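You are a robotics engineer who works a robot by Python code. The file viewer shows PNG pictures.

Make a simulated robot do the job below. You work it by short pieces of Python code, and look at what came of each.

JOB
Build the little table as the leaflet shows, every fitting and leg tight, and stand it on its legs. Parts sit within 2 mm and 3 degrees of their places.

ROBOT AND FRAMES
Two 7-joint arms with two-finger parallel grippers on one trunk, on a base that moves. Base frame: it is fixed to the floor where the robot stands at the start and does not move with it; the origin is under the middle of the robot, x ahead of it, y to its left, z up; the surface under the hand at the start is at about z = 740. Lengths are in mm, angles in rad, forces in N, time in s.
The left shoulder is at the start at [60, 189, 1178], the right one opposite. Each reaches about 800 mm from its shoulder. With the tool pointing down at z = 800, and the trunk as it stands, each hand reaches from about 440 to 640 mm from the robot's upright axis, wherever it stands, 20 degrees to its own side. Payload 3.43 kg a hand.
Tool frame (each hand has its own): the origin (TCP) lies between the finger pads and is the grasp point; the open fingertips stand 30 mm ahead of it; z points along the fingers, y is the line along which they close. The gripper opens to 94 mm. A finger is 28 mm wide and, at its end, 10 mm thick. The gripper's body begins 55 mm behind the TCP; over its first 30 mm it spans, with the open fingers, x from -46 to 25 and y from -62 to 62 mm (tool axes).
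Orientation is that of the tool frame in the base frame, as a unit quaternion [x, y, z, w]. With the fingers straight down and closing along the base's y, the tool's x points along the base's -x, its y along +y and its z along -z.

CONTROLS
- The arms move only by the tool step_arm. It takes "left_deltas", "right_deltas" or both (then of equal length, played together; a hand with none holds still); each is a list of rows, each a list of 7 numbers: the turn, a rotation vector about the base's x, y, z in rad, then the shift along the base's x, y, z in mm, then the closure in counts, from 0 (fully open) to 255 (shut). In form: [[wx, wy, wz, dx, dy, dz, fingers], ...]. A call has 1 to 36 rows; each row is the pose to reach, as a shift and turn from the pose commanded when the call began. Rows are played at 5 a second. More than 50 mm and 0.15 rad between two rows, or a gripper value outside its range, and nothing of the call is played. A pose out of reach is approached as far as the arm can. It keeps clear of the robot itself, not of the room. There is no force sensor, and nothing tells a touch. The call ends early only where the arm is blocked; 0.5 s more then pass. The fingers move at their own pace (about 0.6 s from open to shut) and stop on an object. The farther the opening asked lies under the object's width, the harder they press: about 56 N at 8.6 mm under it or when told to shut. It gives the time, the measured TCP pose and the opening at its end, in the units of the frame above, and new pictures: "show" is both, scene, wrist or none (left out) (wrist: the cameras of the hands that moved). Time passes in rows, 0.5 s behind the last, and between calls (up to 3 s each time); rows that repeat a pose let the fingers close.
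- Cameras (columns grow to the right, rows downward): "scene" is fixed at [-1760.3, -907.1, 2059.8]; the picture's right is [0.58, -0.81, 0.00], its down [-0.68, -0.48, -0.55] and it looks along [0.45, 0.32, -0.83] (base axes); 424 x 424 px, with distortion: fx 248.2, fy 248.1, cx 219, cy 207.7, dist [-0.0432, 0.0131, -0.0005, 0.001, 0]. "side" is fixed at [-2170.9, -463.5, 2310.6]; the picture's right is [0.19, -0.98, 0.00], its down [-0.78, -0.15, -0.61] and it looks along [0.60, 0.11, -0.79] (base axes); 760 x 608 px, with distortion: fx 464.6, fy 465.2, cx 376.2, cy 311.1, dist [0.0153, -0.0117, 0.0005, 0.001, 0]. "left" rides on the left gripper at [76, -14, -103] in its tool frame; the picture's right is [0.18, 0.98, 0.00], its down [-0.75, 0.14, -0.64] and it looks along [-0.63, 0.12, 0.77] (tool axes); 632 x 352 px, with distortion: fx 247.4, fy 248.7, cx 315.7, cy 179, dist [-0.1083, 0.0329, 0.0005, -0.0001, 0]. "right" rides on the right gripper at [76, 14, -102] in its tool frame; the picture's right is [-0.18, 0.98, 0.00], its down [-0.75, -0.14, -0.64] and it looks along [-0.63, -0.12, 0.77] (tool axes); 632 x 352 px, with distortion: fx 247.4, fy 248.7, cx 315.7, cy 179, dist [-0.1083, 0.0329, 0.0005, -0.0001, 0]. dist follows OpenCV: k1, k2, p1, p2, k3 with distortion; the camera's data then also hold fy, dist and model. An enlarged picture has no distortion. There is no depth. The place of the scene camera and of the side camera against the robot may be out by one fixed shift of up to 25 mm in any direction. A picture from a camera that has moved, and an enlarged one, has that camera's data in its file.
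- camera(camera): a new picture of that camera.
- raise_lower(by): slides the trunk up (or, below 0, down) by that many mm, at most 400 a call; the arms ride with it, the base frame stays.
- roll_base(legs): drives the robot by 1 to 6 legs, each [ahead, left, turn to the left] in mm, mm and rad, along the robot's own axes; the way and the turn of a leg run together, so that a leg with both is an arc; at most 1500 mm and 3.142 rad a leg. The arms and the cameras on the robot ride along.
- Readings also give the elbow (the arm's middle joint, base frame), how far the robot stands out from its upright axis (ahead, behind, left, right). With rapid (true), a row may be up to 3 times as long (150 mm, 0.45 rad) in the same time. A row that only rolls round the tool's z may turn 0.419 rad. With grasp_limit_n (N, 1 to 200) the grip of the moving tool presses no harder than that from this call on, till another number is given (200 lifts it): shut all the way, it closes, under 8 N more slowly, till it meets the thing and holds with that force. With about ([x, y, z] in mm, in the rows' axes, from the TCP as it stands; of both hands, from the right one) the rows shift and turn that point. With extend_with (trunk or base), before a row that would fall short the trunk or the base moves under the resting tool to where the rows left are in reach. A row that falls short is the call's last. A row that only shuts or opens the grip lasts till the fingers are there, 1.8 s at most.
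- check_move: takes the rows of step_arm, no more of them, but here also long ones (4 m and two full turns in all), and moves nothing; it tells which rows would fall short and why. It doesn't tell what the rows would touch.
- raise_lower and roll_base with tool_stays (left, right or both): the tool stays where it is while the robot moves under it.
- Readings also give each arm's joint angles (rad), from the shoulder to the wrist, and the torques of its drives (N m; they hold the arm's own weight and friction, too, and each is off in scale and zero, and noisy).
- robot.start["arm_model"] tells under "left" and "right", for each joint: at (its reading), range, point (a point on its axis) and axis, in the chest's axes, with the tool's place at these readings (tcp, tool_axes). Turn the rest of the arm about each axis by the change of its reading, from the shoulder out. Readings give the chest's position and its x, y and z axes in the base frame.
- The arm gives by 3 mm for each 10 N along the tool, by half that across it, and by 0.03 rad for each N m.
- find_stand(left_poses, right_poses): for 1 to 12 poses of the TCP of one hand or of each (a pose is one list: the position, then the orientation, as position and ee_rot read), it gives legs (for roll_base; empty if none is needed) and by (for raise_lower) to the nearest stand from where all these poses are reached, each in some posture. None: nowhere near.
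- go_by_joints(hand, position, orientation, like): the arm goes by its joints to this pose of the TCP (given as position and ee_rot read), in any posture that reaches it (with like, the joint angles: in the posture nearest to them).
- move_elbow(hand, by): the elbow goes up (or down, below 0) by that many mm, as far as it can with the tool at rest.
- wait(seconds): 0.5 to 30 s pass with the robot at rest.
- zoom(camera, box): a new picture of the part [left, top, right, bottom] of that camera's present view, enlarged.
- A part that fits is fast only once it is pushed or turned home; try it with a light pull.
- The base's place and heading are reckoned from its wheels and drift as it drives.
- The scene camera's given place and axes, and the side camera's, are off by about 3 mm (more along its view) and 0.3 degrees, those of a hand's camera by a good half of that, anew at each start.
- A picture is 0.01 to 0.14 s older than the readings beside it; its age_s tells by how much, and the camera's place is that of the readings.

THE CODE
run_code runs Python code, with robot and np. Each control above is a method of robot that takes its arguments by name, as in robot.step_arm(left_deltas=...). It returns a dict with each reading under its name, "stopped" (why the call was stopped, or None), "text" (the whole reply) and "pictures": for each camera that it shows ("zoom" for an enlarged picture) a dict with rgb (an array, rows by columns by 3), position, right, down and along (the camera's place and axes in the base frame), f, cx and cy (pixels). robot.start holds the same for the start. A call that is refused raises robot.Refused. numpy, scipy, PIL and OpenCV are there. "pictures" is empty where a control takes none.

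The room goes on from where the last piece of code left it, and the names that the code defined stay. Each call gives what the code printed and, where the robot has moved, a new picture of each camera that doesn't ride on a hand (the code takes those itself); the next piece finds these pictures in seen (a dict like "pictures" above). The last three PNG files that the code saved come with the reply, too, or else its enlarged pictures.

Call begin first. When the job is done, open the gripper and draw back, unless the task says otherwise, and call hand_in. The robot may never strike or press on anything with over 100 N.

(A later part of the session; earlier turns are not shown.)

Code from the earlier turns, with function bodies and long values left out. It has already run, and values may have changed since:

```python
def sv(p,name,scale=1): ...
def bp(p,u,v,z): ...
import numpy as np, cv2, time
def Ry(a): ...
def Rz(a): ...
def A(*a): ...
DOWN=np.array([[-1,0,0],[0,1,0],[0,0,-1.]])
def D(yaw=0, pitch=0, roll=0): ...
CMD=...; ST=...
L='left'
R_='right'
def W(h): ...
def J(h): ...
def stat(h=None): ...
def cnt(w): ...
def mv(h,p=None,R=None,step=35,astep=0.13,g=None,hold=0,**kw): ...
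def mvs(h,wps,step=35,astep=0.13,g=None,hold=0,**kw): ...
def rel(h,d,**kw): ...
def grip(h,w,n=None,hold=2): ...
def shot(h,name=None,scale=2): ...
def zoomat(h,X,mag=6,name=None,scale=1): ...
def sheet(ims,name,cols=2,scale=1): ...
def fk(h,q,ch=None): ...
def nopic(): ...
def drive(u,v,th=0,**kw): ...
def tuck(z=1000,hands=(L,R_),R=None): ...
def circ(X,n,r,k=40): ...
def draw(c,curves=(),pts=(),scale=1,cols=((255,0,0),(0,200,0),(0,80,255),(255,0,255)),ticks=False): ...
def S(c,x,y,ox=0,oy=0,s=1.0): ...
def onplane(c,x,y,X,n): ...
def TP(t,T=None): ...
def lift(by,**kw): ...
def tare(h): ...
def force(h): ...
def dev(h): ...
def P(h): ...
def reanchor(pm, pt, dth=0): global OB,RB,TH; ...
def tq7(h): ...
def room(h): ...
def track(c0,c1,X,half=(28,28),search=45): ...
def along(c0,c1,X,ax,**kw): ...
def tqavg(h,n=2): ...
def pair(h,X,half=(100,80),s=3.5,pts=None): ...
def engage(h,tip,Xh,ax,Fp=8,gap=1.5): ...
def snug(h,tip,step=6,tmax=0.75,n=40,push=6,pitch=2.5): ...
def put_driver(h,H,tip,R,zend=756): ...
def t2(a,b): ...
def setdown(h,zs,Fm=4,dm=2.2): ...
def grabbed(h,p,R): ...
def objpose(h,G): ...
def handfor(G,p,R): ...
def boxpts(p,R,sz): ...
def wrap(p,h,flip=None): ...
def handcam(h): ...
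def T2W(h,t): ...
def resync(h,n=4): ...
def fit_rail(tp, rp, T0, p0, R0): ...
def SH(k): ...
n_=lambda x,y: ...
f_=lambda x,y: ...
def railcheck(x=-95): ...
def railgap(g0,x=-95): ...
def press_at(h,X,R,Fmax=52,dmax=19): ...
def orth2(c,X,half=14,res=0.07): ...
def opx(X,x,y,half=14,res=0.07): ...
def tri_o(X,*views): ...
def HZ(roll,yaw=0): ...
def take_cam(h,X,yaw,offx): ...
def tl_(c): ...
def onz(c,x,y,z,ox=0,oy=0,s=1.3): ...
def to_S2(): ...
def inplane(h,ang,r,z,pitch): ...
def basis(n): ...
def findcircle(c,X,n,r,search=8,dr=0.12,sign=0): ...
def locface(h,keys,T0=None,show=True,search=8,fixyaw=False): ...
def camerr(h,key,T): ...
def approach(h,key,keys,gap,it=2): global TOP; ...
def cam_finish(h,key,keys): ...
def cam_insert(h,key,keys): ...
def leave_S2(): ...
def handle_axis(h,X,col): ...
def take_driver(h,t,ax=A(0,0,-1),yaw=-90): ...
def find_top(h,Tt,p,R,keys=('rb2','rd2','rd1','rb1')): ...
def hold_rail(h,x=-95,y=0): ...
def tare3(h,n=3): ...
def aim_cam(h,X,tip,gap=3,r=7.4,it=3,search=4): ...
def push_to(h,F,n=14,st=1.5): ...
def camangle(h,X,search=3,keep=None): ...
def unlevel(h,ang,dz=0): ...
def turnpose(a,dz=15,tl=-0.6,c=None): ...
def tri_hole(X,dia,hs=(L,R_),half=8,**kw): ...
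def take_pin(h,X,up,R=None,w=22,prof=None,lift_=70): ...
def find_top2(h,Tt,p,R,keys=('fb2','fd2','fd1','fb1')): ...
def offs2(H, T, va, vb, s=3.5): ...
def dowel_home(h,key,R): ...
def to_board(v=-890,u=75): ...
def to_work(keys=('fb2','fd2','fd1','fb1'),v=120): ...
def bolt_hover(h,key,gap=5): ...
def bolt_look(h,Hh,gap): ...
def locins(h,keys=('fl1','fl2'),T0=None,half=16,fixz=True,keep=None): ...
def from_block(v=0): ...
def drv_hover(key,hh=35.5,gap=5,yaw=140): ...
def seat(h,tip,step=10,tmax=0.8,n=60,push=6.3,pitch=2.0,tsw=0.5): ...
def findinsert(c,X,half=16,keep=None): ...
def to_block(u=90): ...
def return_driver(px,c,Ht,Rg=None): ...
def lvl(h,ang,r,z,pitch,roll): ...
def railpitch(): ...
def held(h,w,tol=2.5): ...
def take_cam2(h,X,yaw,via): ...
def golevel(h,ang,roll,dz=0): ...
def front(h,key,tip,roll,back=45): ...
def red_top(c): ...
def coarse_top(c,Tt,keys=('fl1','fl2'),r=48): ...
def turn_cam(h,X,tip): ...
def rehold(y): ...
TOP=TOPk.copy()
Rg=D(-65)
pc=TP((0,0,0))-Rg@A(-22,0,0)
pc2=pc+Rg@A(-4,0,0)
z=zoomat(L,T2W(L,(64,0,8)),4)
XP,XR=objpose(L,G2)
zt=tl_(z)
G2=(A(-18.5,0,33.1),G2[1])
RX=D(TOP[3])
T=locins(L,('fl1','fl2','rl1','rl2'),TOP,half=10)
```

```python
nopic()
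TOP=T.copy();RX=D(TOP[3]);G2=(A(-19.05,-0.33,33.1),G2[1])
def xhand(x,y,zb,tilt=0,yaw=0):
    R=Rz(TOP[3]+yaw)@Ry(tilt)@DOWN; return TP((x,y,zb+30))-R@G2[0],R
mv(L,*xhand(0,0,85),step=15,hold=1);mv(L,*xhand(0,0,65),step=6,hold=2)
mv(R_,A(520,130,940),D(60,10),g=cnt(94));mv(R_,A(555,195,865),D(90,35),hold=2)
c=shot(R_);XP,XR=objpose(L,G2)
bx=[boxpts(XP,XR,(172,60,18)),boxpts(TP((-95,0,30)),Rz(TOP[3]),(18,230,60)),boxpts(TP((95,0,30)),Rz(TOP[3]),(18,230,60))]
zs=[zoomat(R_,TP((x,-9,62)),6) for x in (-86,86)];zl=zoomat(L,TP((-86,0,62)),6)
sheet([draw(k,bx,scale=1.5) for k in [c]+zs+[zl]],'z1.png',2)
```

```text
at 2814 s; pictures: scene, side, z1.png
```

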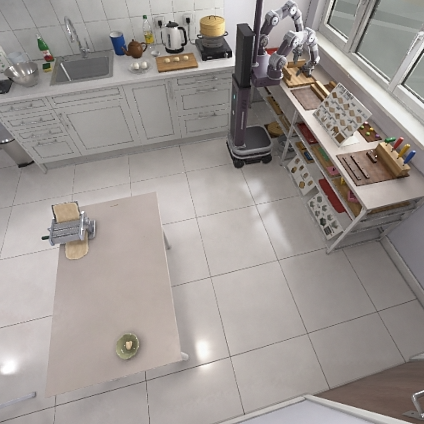

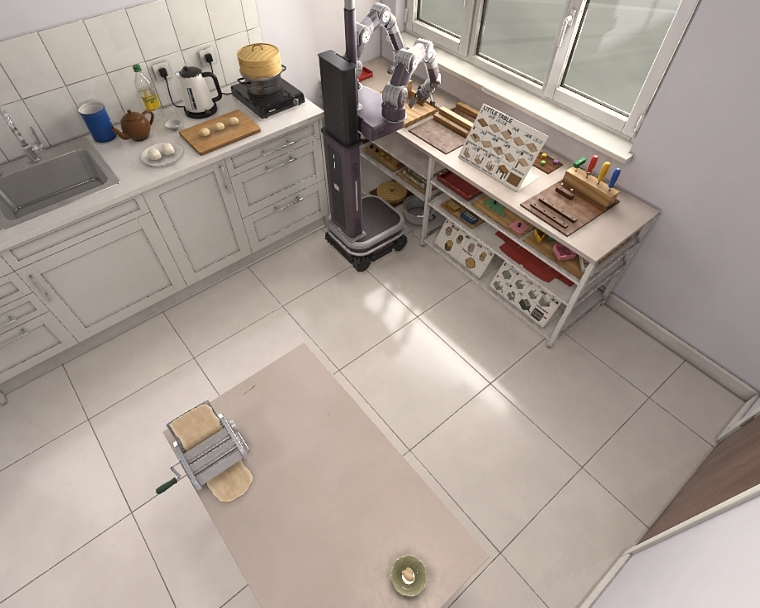

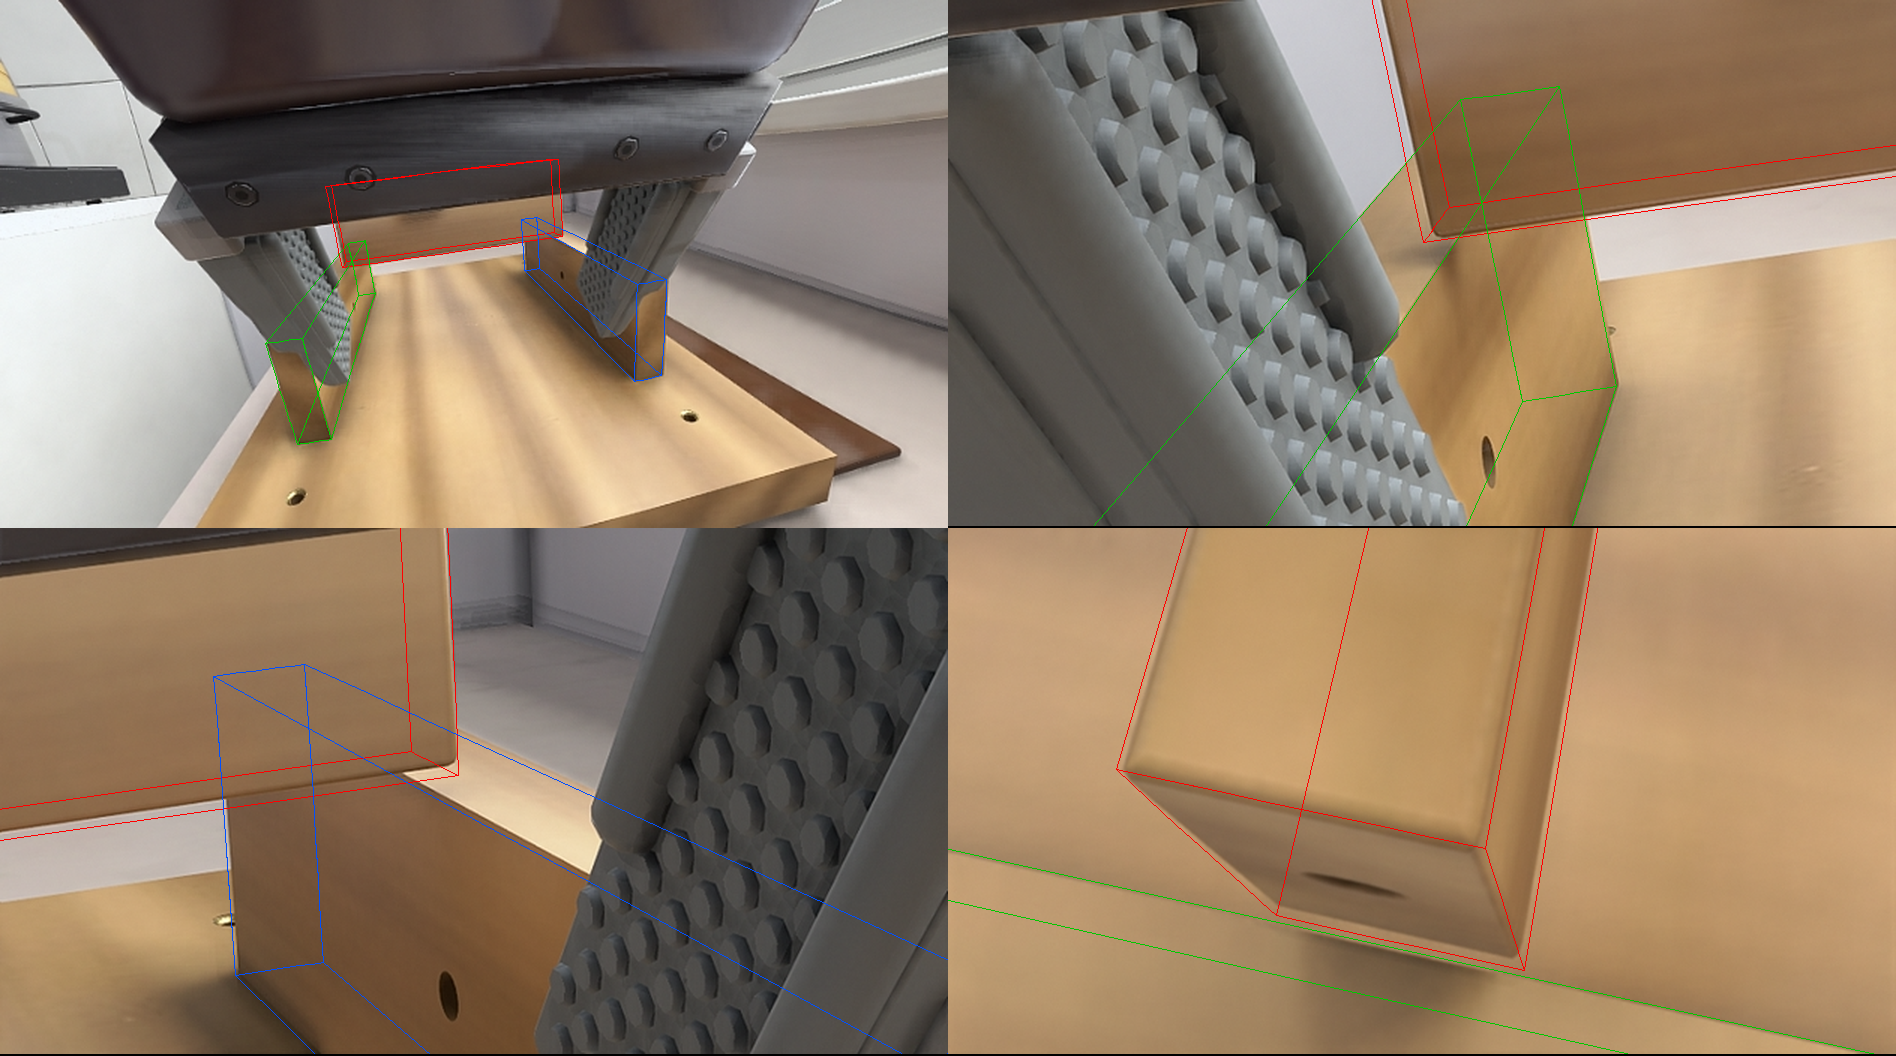

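```python
nopic()
tare3(L)
for zb in (62,60.5,59,57.5,56,54,51,47,40,30,20,10,4):
    mv(L,*xhand(-0.2,0,zb),step=4,hold=1);F=force(L);print(zb,F.round(1),dev(L))
    if -F[2]>9 or dev(L)[2]>3.8: break
c=shot(R_);XP,XR=objpose(L,G2)
bx[0]=boxpts(XP,XR,(172,60,18))
zs=[zoomat(R_,TP((x,-9,40)),5) for x in (-86,86)];zl=zoomat(L,TP((-86,0,62)),6)
sheet([draw(k,bx[:1],scale=1.5) for k in [c]+zs+[zl]],'z1.png',2)
```

```text
62 [-0.5  0.1 -0. ] [-0.42 -0.19  0.8 ]
60.5 [-2.3 -0.4  0.4] [-0.19  0.44 -0.5 ]
59 [-2.   0.4  0.9] [ 0.03  0.78 -0.8 ]
57.5 [ 1.  -0.2 -1.5] [-0.74  1.16  0.3 ]
56 [-3.   0.3  1.3] [-1.05  0.18 -0.5 ]
54 [ 1.1  0.3 -0.3] [-1.09  1.1  -0.5 ]
51 [ 2.8 -0.  -1.3] [-0.37  1.64 -0.6 ]
47 [-0.8 -0.6 -0.2] [-0.54  0.66  0.1 ]
40 [-1.   0.3  0.7] [-0.14 -0.06  0.7 ]
30 [-2.2 -0.8  1.5] [ 0.52  0.7  -1.8 ]
20 [-4.2  0.   3.5] [-0.06  0.01 -0.6 ]
10 [-0.9 -0.9  0.8] [-0.04  0.86  0.6 ]
4 [-0.8 -0.1  1.1] [-0.34  0.16 -0.3 ]
at 2824 s; pictures: scene, side, z1.png
```

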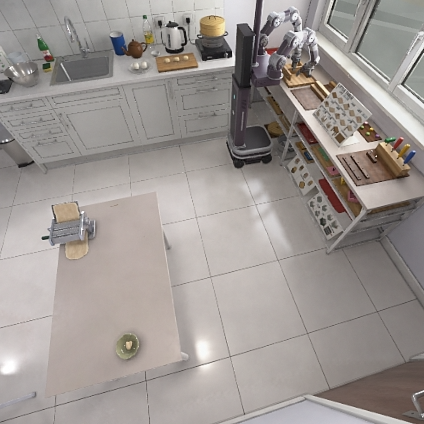

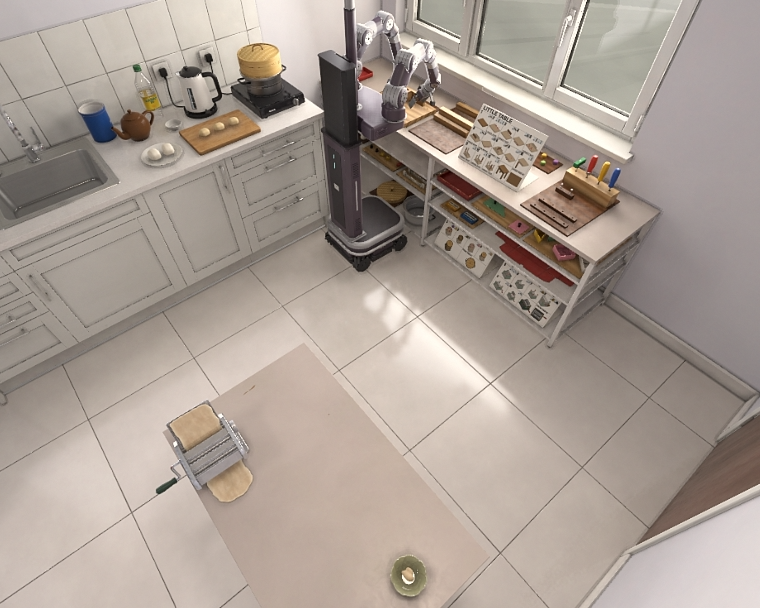

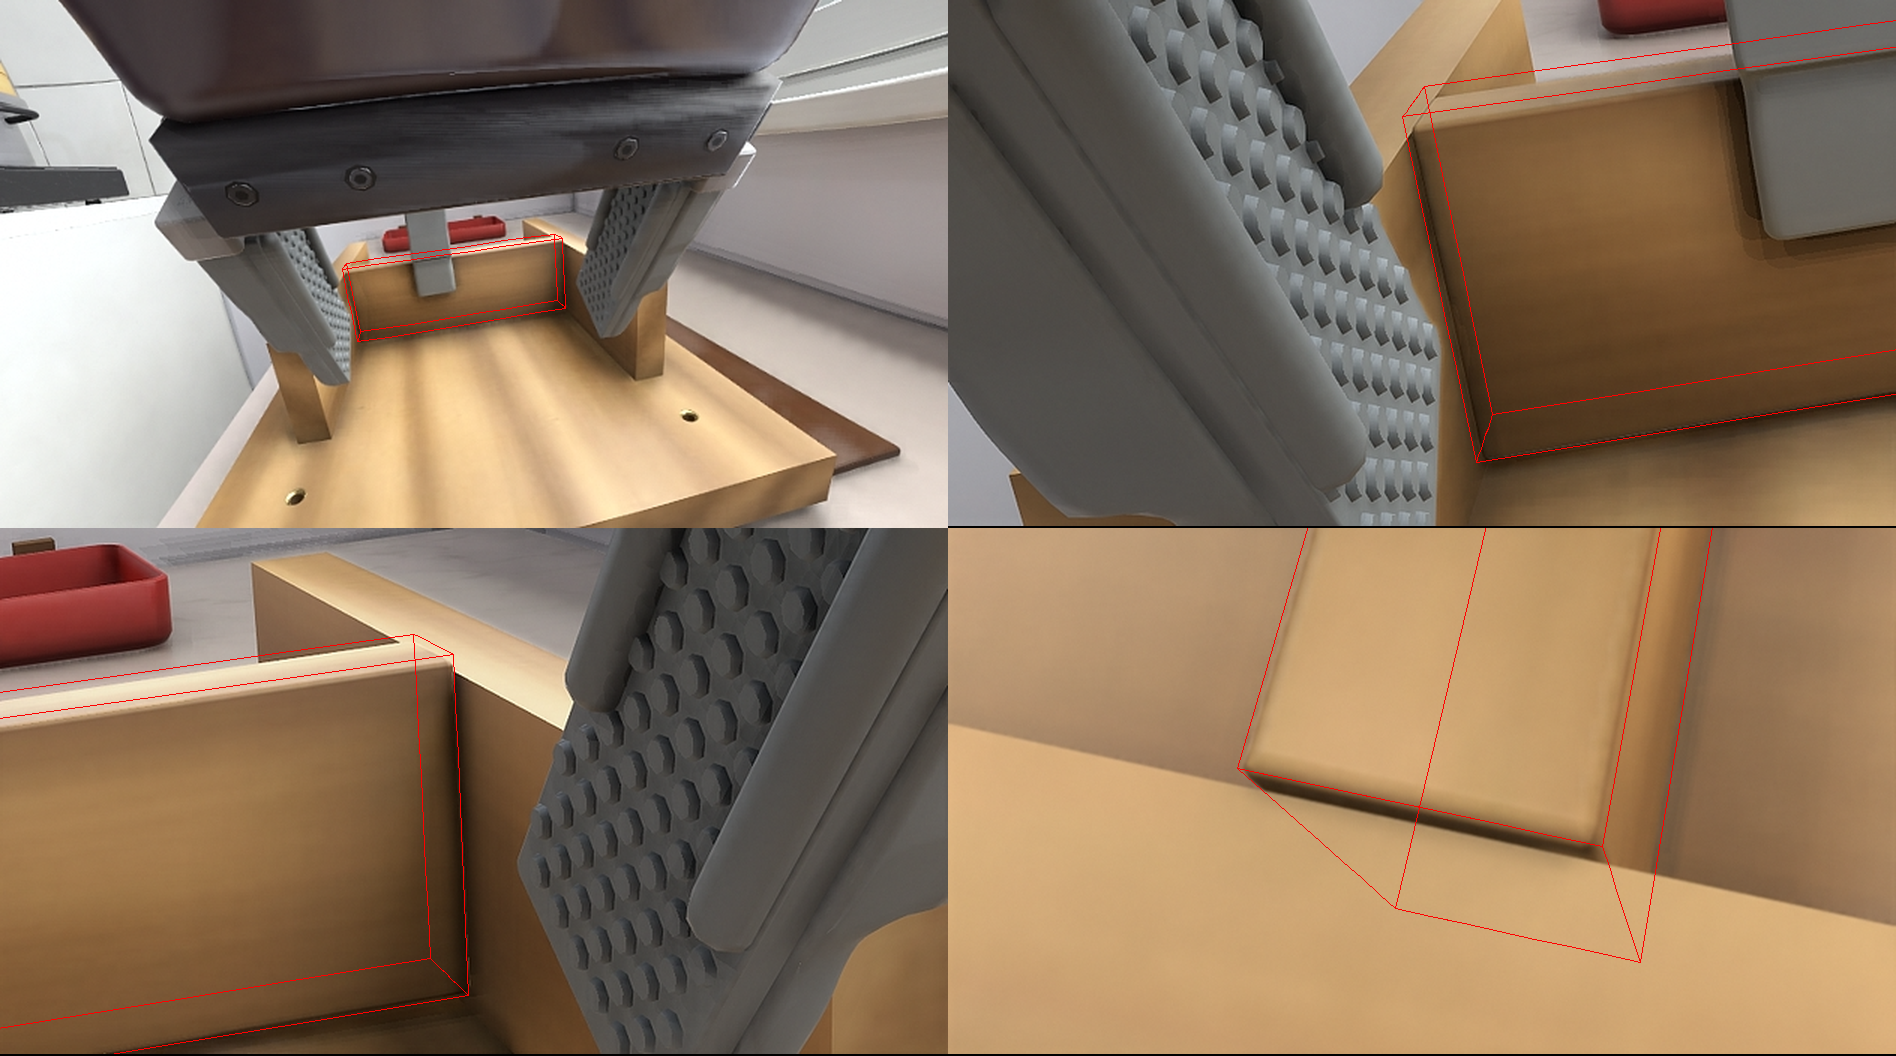

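```python
nopic()
for zb in (2,1,0,-1,-2,-3):
    mv(L,*xhand(-0.2,0,zb),step=3,hold=1);F=force(L);print(zb,F.round(1),dev(L))
    if -F[2]>6 or dev(L)[2]>2.6: break
rel(L,(0,0,1),hold=1);grip(L,40,hold=3);rel(L,(0,0,40),step=10)
mv(R_,A(520,130,940),D(60,10));mv(R_,A(480,20,960),D(20))
mv(L,TP((-75,14,150)),RX,g=cnt(94),hold=2)
z1=zoomat(L,TP((-100,0,45)),4);c=shot(L)
mv(L,TP((-25,14,190)),RX,hold=2);c2=shot(L);T=locins(L,('fl1','fl2','rl1','rl2'),TOP,half=10)
z2=zoomat(L,TP((-86,0,60)),6);z3=zoomat(L,TP((86,0,60)),6)
bx=[boxpts(TP((0,0,30)),Rz(TOP[3]),(172,18,60)),circ(TP((-104,0,30)),(1,0,0),5.4)]
sheet([draw(k,bx,scale=1.5) for k in [z1,c2,z2,z3]],'z1.png',2)
```

```text
2 [-3.2 -0.4  2.6] [-0.33  0.58  0.8 ]
1 [-2.9 -0.2  1.5] [-0.45  1.29  0.6 ]
0 [-1.6 -0.6 -2.1] [-0.39  1.08  1.4 ]
-1 [-3.  -1.  -4.7] [-0.25  0.93  2.2 ]
-2 [-2.1 -0.8 -7.4] [-0.25  0.93  3.2 ]
locins ['fl2', 'rl1'] [563.92 362.27 770.9   -0.09] res 0.65
at 2836 s; pictures: scene, side, z1.png
```

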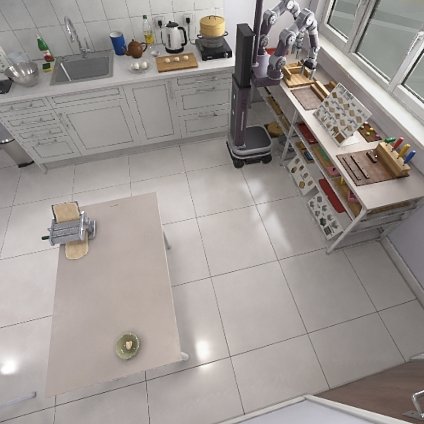

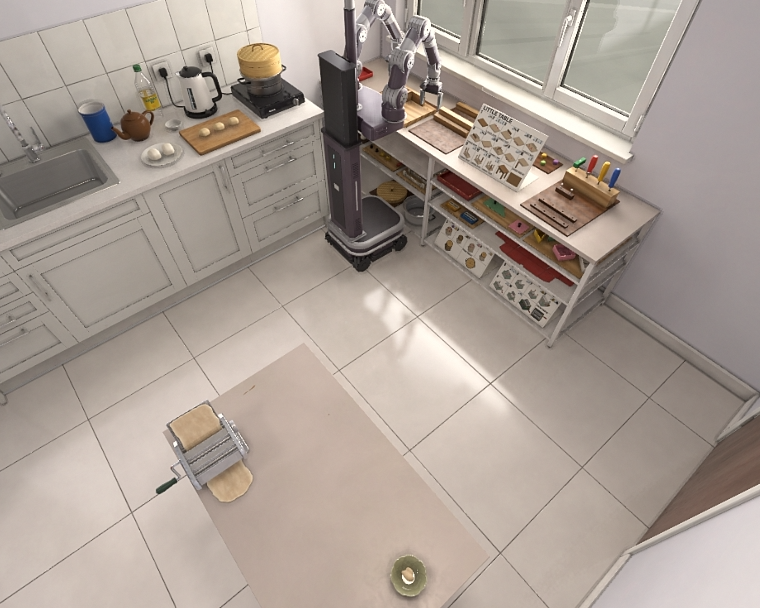

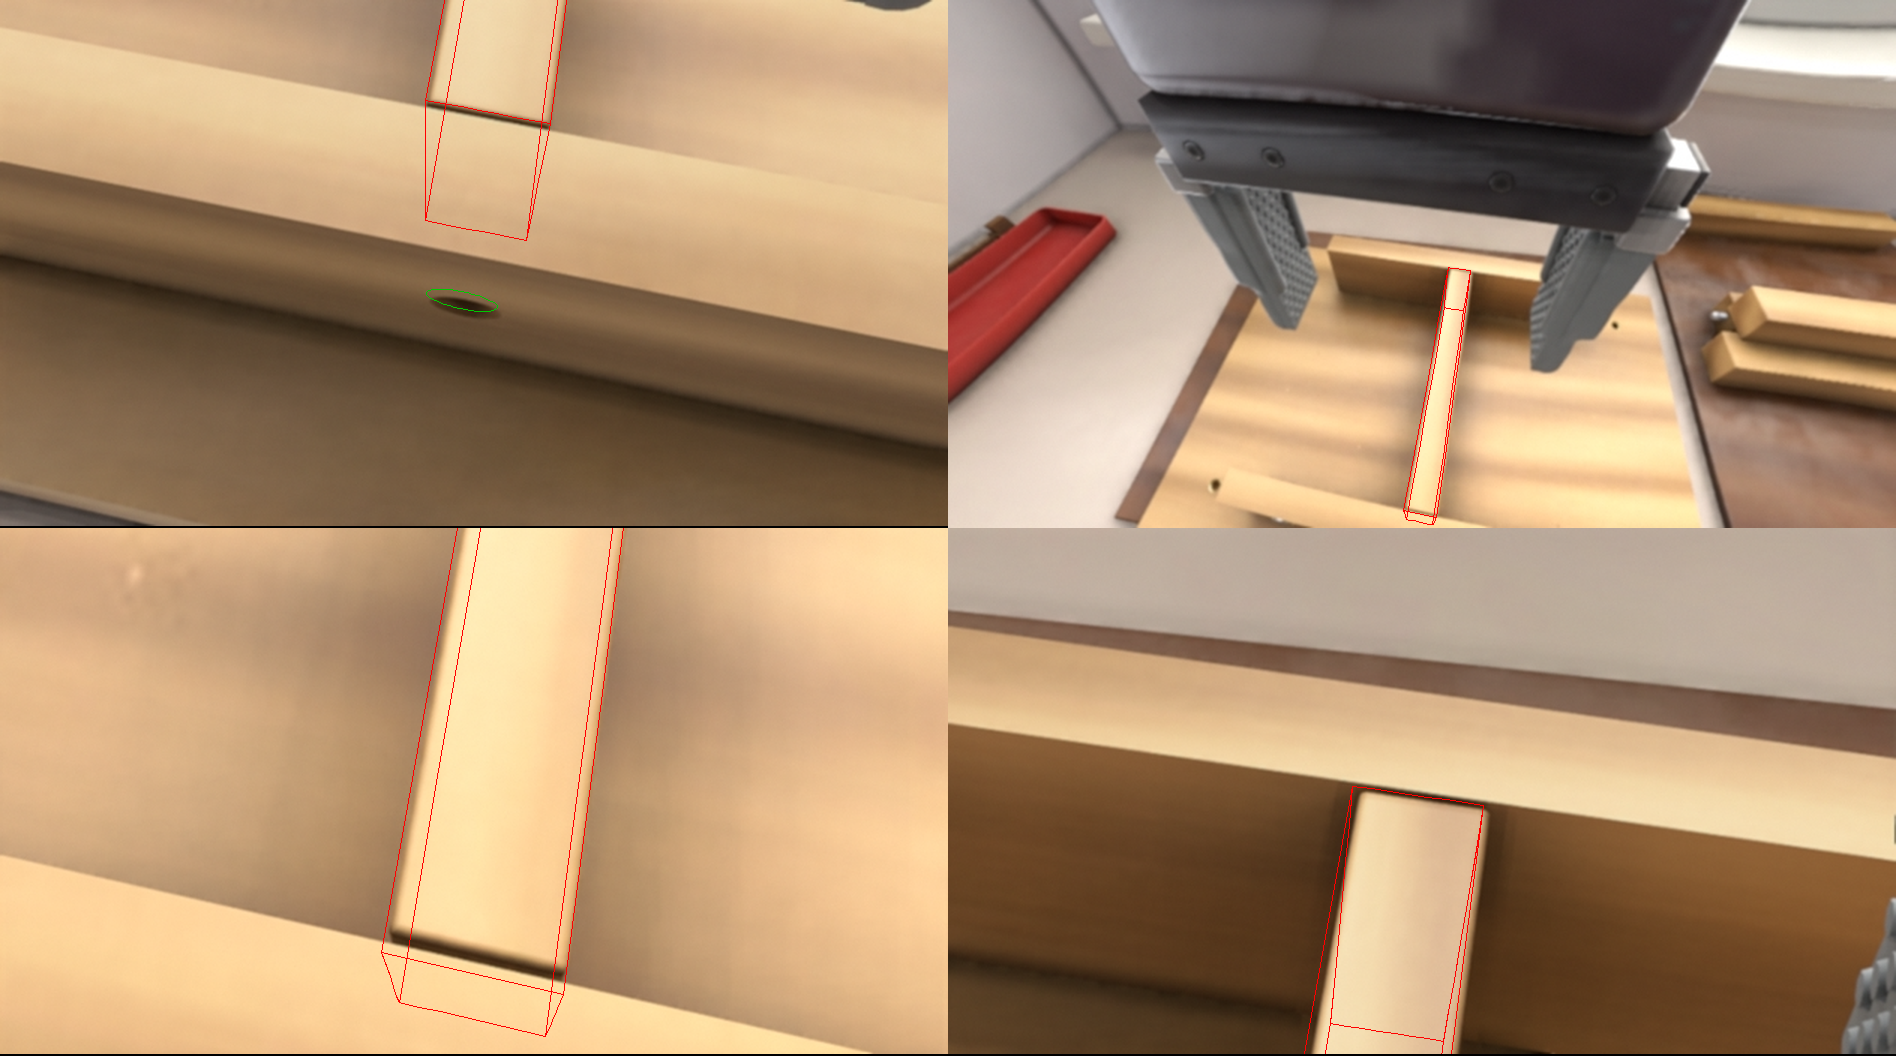

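```python
nopic()
print([ (np.linalg.norm(x-P(L))).round(0) for x in fk(L,J(L))[2]])
Rg=D(-90+TOP[3]);mv(L,TP((-95,32,130)),Rg,g=cnt(44),hold=2);mv(L,TP((-95,32,70)),Rg,step=15,hold=2);tare(L);print(grip(L,0,hold=5),dev(L),force(L))
for i in range(5):
    rel(L,(-4,0,0.6),step=2,hold=1);print(force(L).round(1),dev(L))
rel(L,(dev(L)[0]*0.8,0,-2),hold=1);grip(L,44,hold=3);rel(L,(0,0,60),step=20)
mv(L,A(480,375,960),D(0),g=cnt(94),hold=2);T=locins(L,('fl1','fl2','rl1','rl2'),TOP+A(-16,0,0,0),half=14)
c=shot(L);sv(dict(rgb=draw(c,[boxpts(TP((0,0,30),T),Rz(T[3]),(172,18,60))],scale=2)),'z1.png')
```

```text
[np.float64(392.0), np.float64(421.0), np.float64(460.0), np.float64(445.0), np.float64(371.0), np.float64(206.0), np.float64(136.0)]
17.2 [0.33 1.1  0.4 ] [ 1.17  0.08 -1.37]
[-3.4  1.5  0.5] [ 4.25  0.61 -0.2 ]
[-0.3  2.1 -0.3] [ 2.05  1.5  -0.8 ]
[-3.7  1.   3.9] [ 2.99  0.96 -2.2 ]
[-1.   1.1  4.4] [ 3.94  3.03 -2.5 ]
[-1.2  1.3  4.2] [ 1.58  0.88 -1.9 ]
locins ['fl2', 'rl2'] [543.77 364.44 770.9    0.86] res 0.22
at 2852 s; pictures: scene, side, z1.png
```

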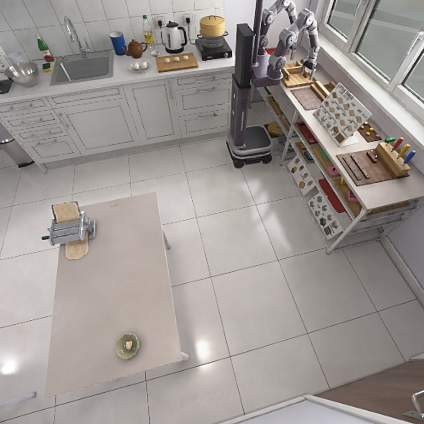

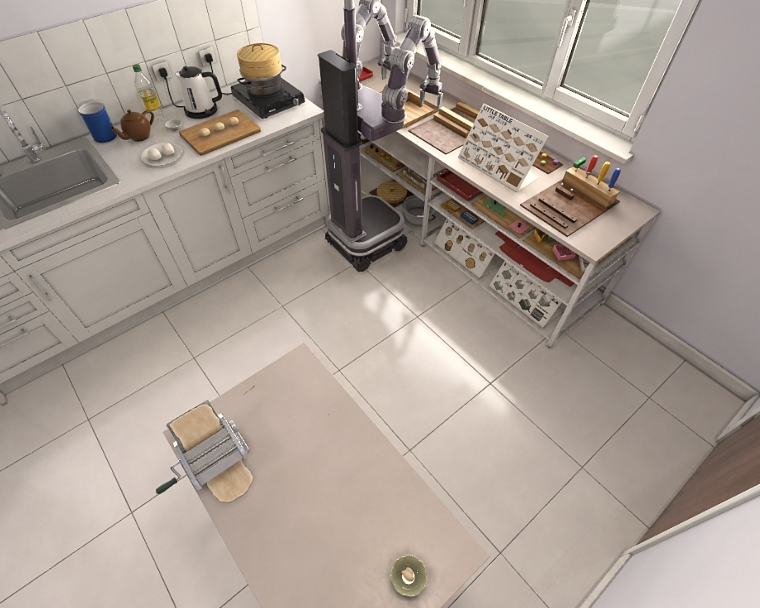

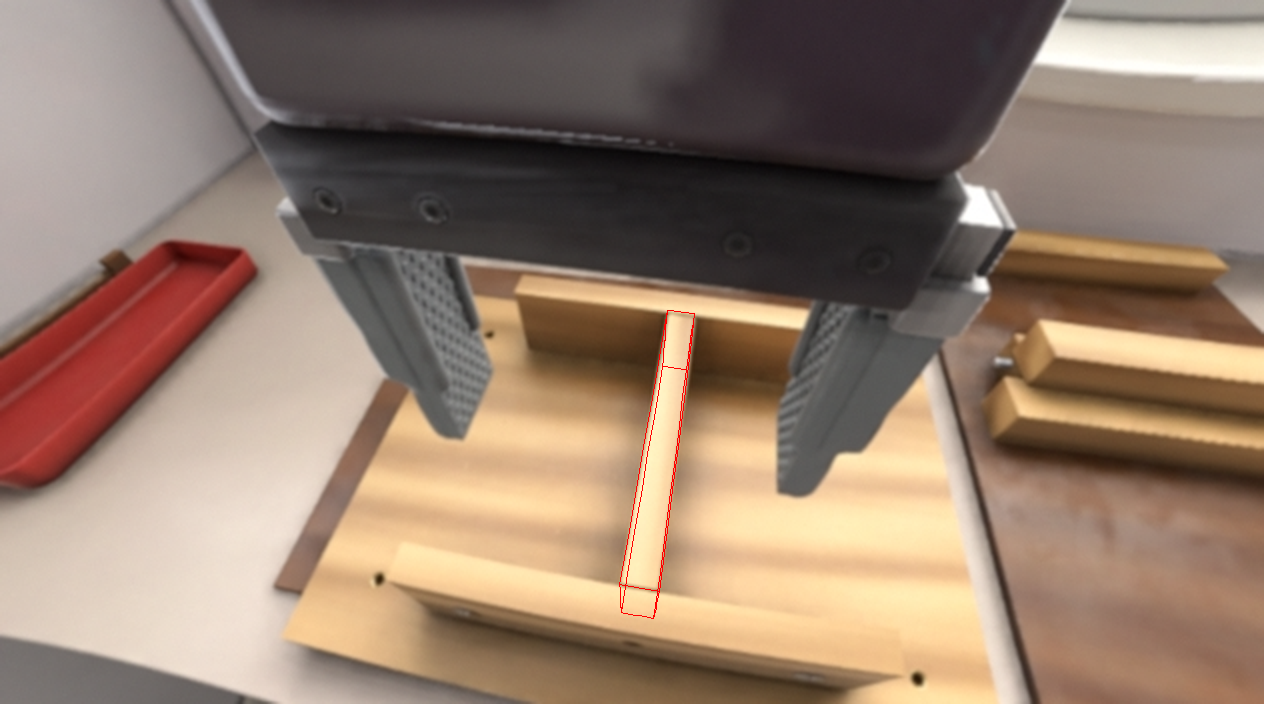

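```python
nopic()
TOPk=T.copy();TOP=T.copy()
to_board(-640,85)
SC1=A(658,-864.4,799);SC2=A(657.5,-805.0,799)
mv(R_,A(600,-840,930),D(0),g=cnt(94),hold=2);c=shot(R_)
sv(dict(rgb=draw(c,[],[SC1,SC2],scale=2)),'z1.png');stat()
```

```text
left p [ 394.37 -449.81 1000.9 ] err [-0.28  0.01  0.1 ] rerr [0. 0. 0.] w 94.0 q [ 0.01 -0.11  0.54  2.17  0.01  0.54 -0.01]
right p [ 599.2 -840.5  930.4] err [-0.8 -0.5  0.4] rerr [-0.    0.   -0.13] w 94.3 q [ 0.03  0.7   0.26  1.46  0.    0.72 -0.03]
base [  79.28 -638.77    0.  ] chest z 1130.8 t 2865.6
at 2866 s; pictures: scene, side, z1.png
```

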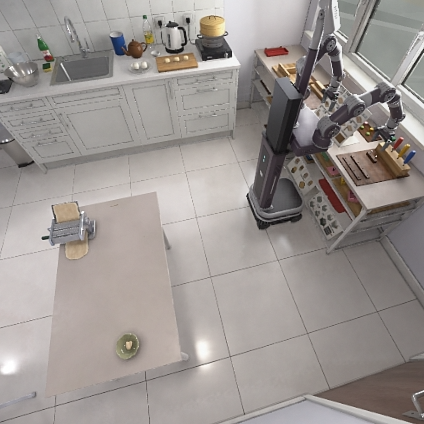

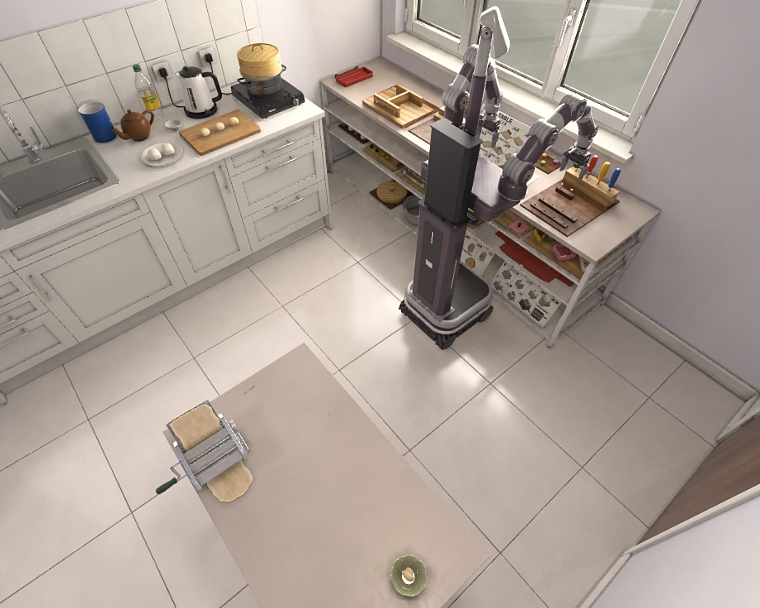

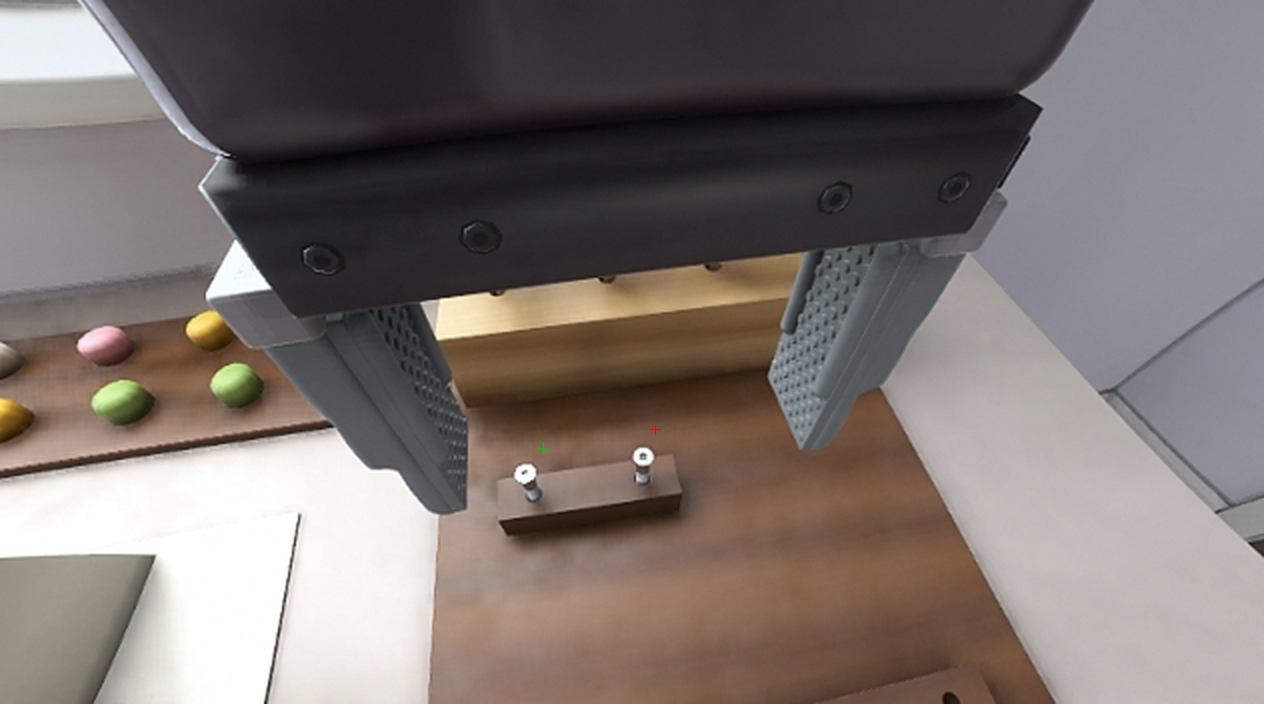

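```python
nopic()
X=bp(c,643.5/2,457/2,799);print(X);reanchor(X,SC1,0)
resync(R_)
mv(R_,SC1+A(-25,0,75),D(0),g=cnt(40),hold=2);za=zoomat(R_,SC1-A(0,0,10),6);Xa=findcircle(za,SC1,(0,0,1),5.1,4,dr=0.05)
mv(R_,SC1+A(0,0,45),D(0),g=cnt(30),hold=2);zb=zoomat(R_,SC1-A(0,0,10),6);Xb=findcircle(zb,SC1,(0,0,1),5.1,4,dr=0.05)
print(Xa,Xb)
SP=[(0,5.1),(0.6,5.1),(2.5,3.5),(50,3.5)]
def scr(z,X,ax,scale=1.5):
    return draw(z,[circ(X,ax,5.1),circ(X+A(ax)*16,ax,3.5),circ(X+A(ax)*27,ax,3.5),circ(X+A(ax)*50,ax,2.5)],scale=scale)
sheet([scr(za,Xa[0],(0,0,-1)),scr(zb,Xb[0],(0,0,-1))],'z1.png',2)
```

```text
[ 642.87 -855.14  799.  ]
reanchor [15.13 -9.26] 0 base [  94.41 -648.03    0.  ]
resync right [-0.51  0.53 -0.52] [ 0.01 -0.03 -0.13]
(array([ 658.23, -863.61,  799.  ]), np.float64(10.07878615586396), np.float64(1.2198631007575573)) (array([ 657.41, -864.29,  799.  ]), np.float64(9.947799135944738), np.float64(1.3009568624790138))
at 2870 s; pictures: scene, side, z1.png
```

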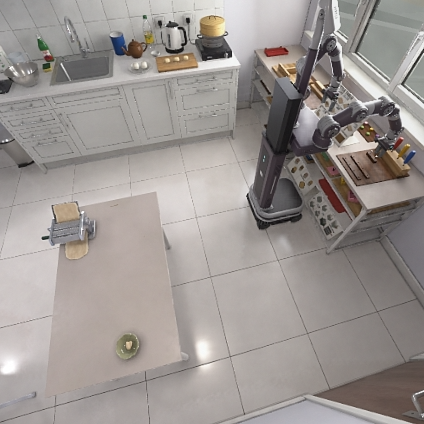

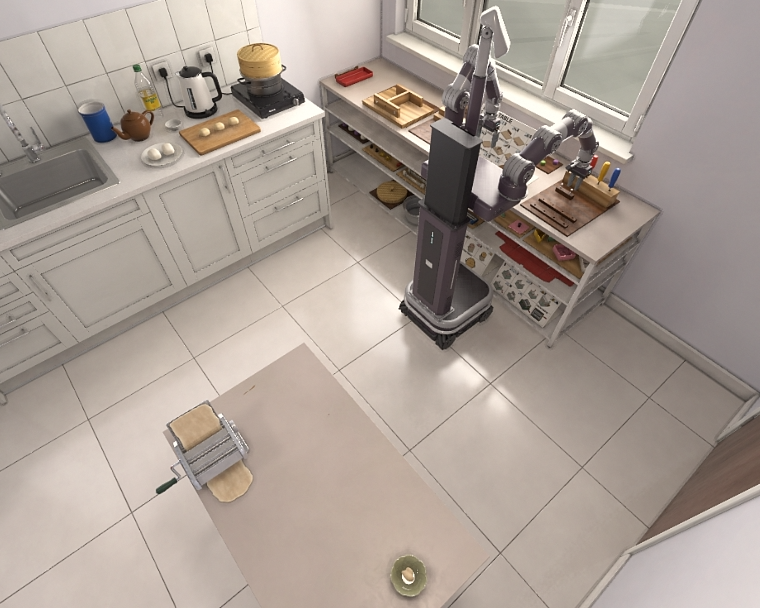

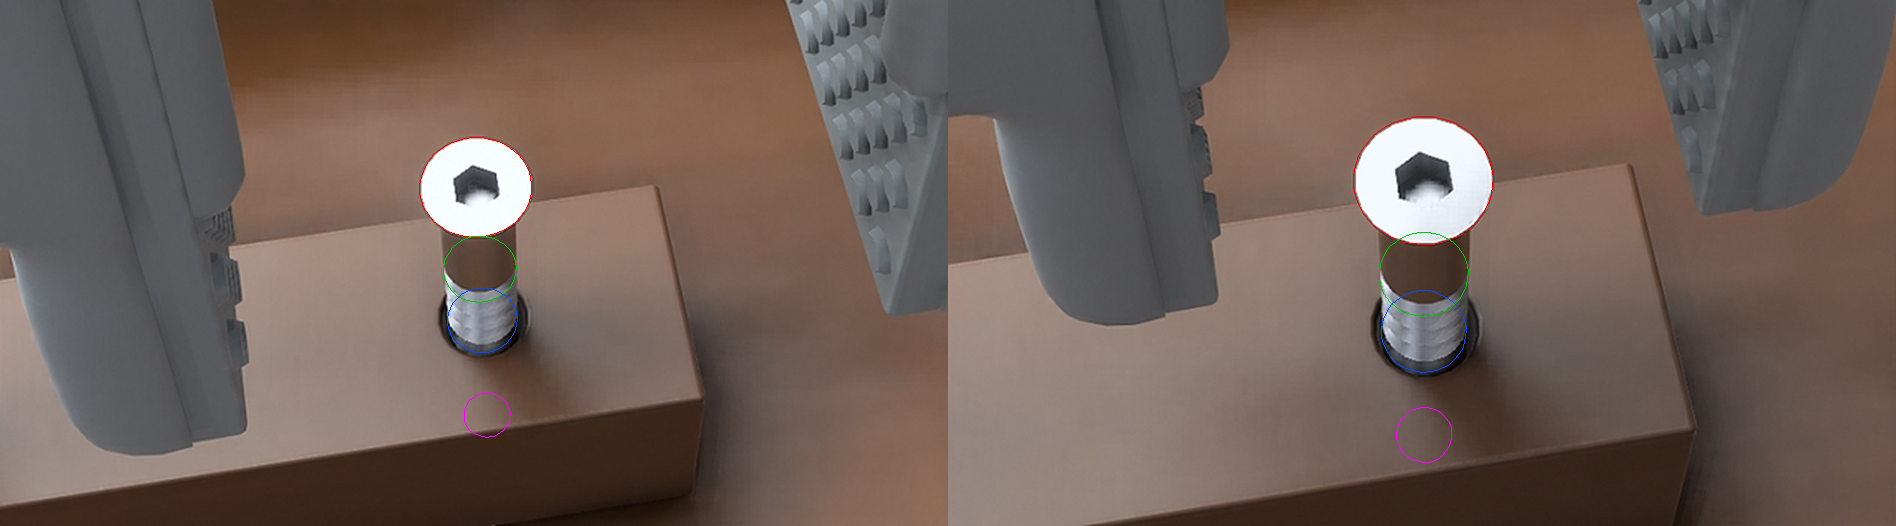

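```python
nopic()
X=Xb[0];p=X+A(0,0,19)
mv(R_,p+A(0,0,8),D(0),g=cnt(22),step=8,hold=2);z=zoomat(R_,X,6);X=findcircle(z,X,(0,0,1),5.0,3,dr=0.05)[0];p=X+A(0,0,19)
mv(R_,p,step=4,hold=2);z0=tl_(zoomat(R_,X,6));print(findcircle(z0,A(0,0,19),(0,0,1),5.0,3,dr=0.05))
tare(R_);print(grip(R_,0,hold=6),dev(R_),force(R_));z1=tl_(zoomat(R_,X,6))
mvs(R_,[(p+A(0,0,28),None,4),(p+A(0,0,70),None,15)],hold=2);print(W(R_));z2=tl_(zoomat(R_,T2W(R_,(0,0,40)),5))
Hs=findcircle(z2,A(0,0,19),(0,0,1),5.0,3,dr=0.05);print(Hs)
sheet([scr(k,Hs[0],(0,0,1)) for k in (z0,z1,z2)],'z1.png',2)
```

```text
(array([-0.45,  0.19, 19.  ]), np.float64(9.998367858933676), np.float64(1.2464442450900115))
8.0 [ 1.19  0.53 -0.2 ] [-0.87  0.05  0.57]
8.0
(array([-0.5,  0.2, 19. ]), np.float64(10.150193889411685), np.float64(0.5535326058159726))
at 2876 s; pictures: scene, side, z1.png
```

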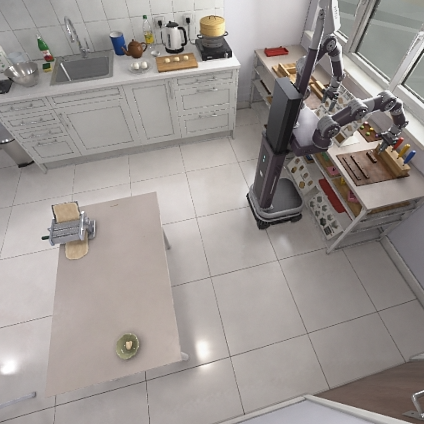

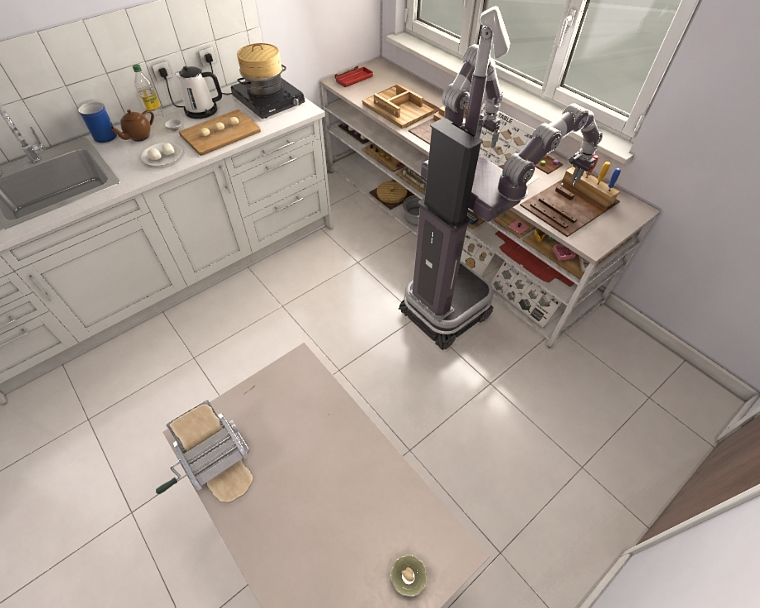

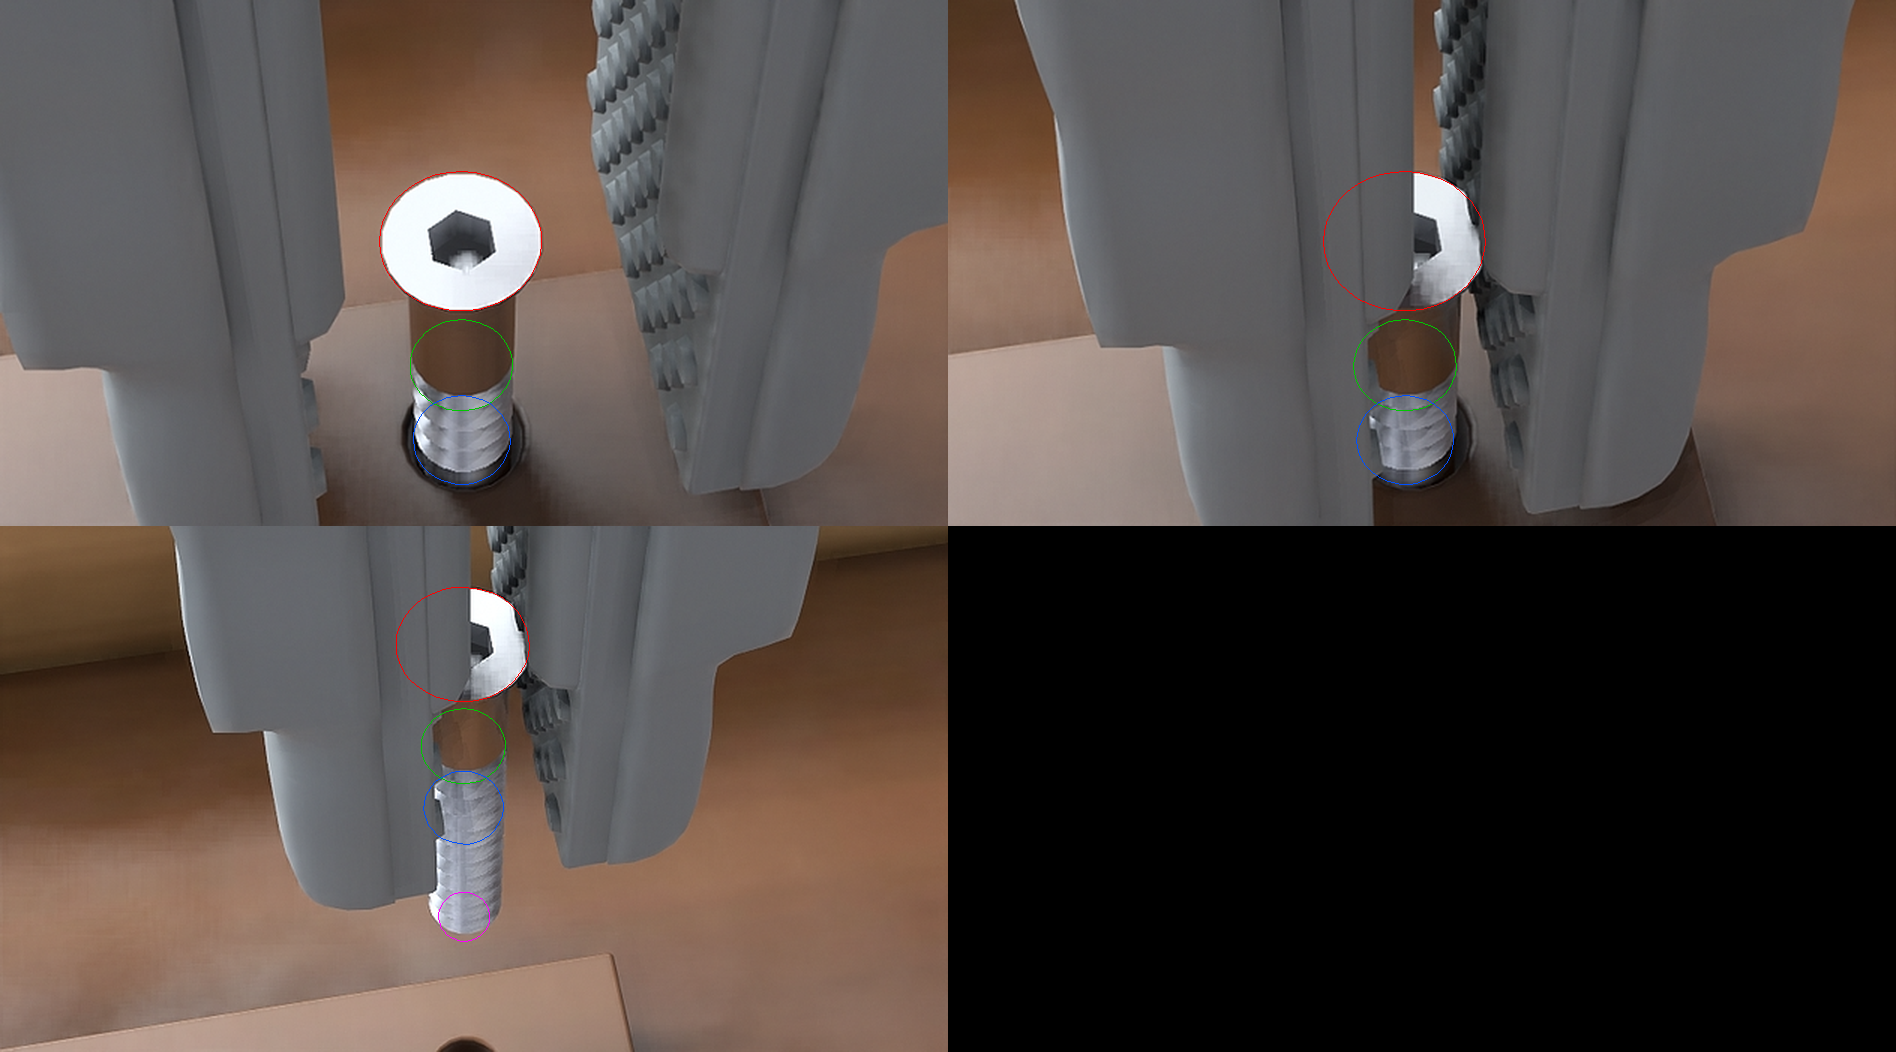

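```python
nopic()
SCT=A(-0.5,0.1,68.5)
mv(R_,A(560,-850,950),step=25);lift(1258-ST['chest position'][2]);tuck(1080);held(R_,8.0,1)
drive(0,-800,0);drive(0,-880,-np.pi/2);drive(90,-890,-np.pi/2);held(R_,8.0,1)
mv(L,A(600,-960,1080),D(-90),g=cnt(94));mv(L,A(773,-950,1040),D(-90),hold=2);c=shot(L)
HBL=A(773,-996,818.5)
sv(dict(rgb=draw(c,[],[HBL,HBL+A(0,0,127.5)],scale=2)),'z1.png');stat()
```

```text
left p [ 773.31 -951.67 1037.7 ] err [ 0.31 -1.67 -2.3 ] rerr [0.05 0.11 0.23] w 94.0 q [ 1.57  0.82  0.32  1.19  0.    0.82 -1.57]
right p [ -100.33 -1194.76  1080.2 ] err [ 0.33  3.88 -0.2 ] rerr [-0.15 -0.06 -0.  ] w 7.9 q [ 0.    0.07  0.51  2.24  0.01  0.33 -0.02]
base [  88.75 -887.11   -1.57] chest z 1258.2 t 2899.2
at 2899 s; pictures: scene, side, z1.png
```

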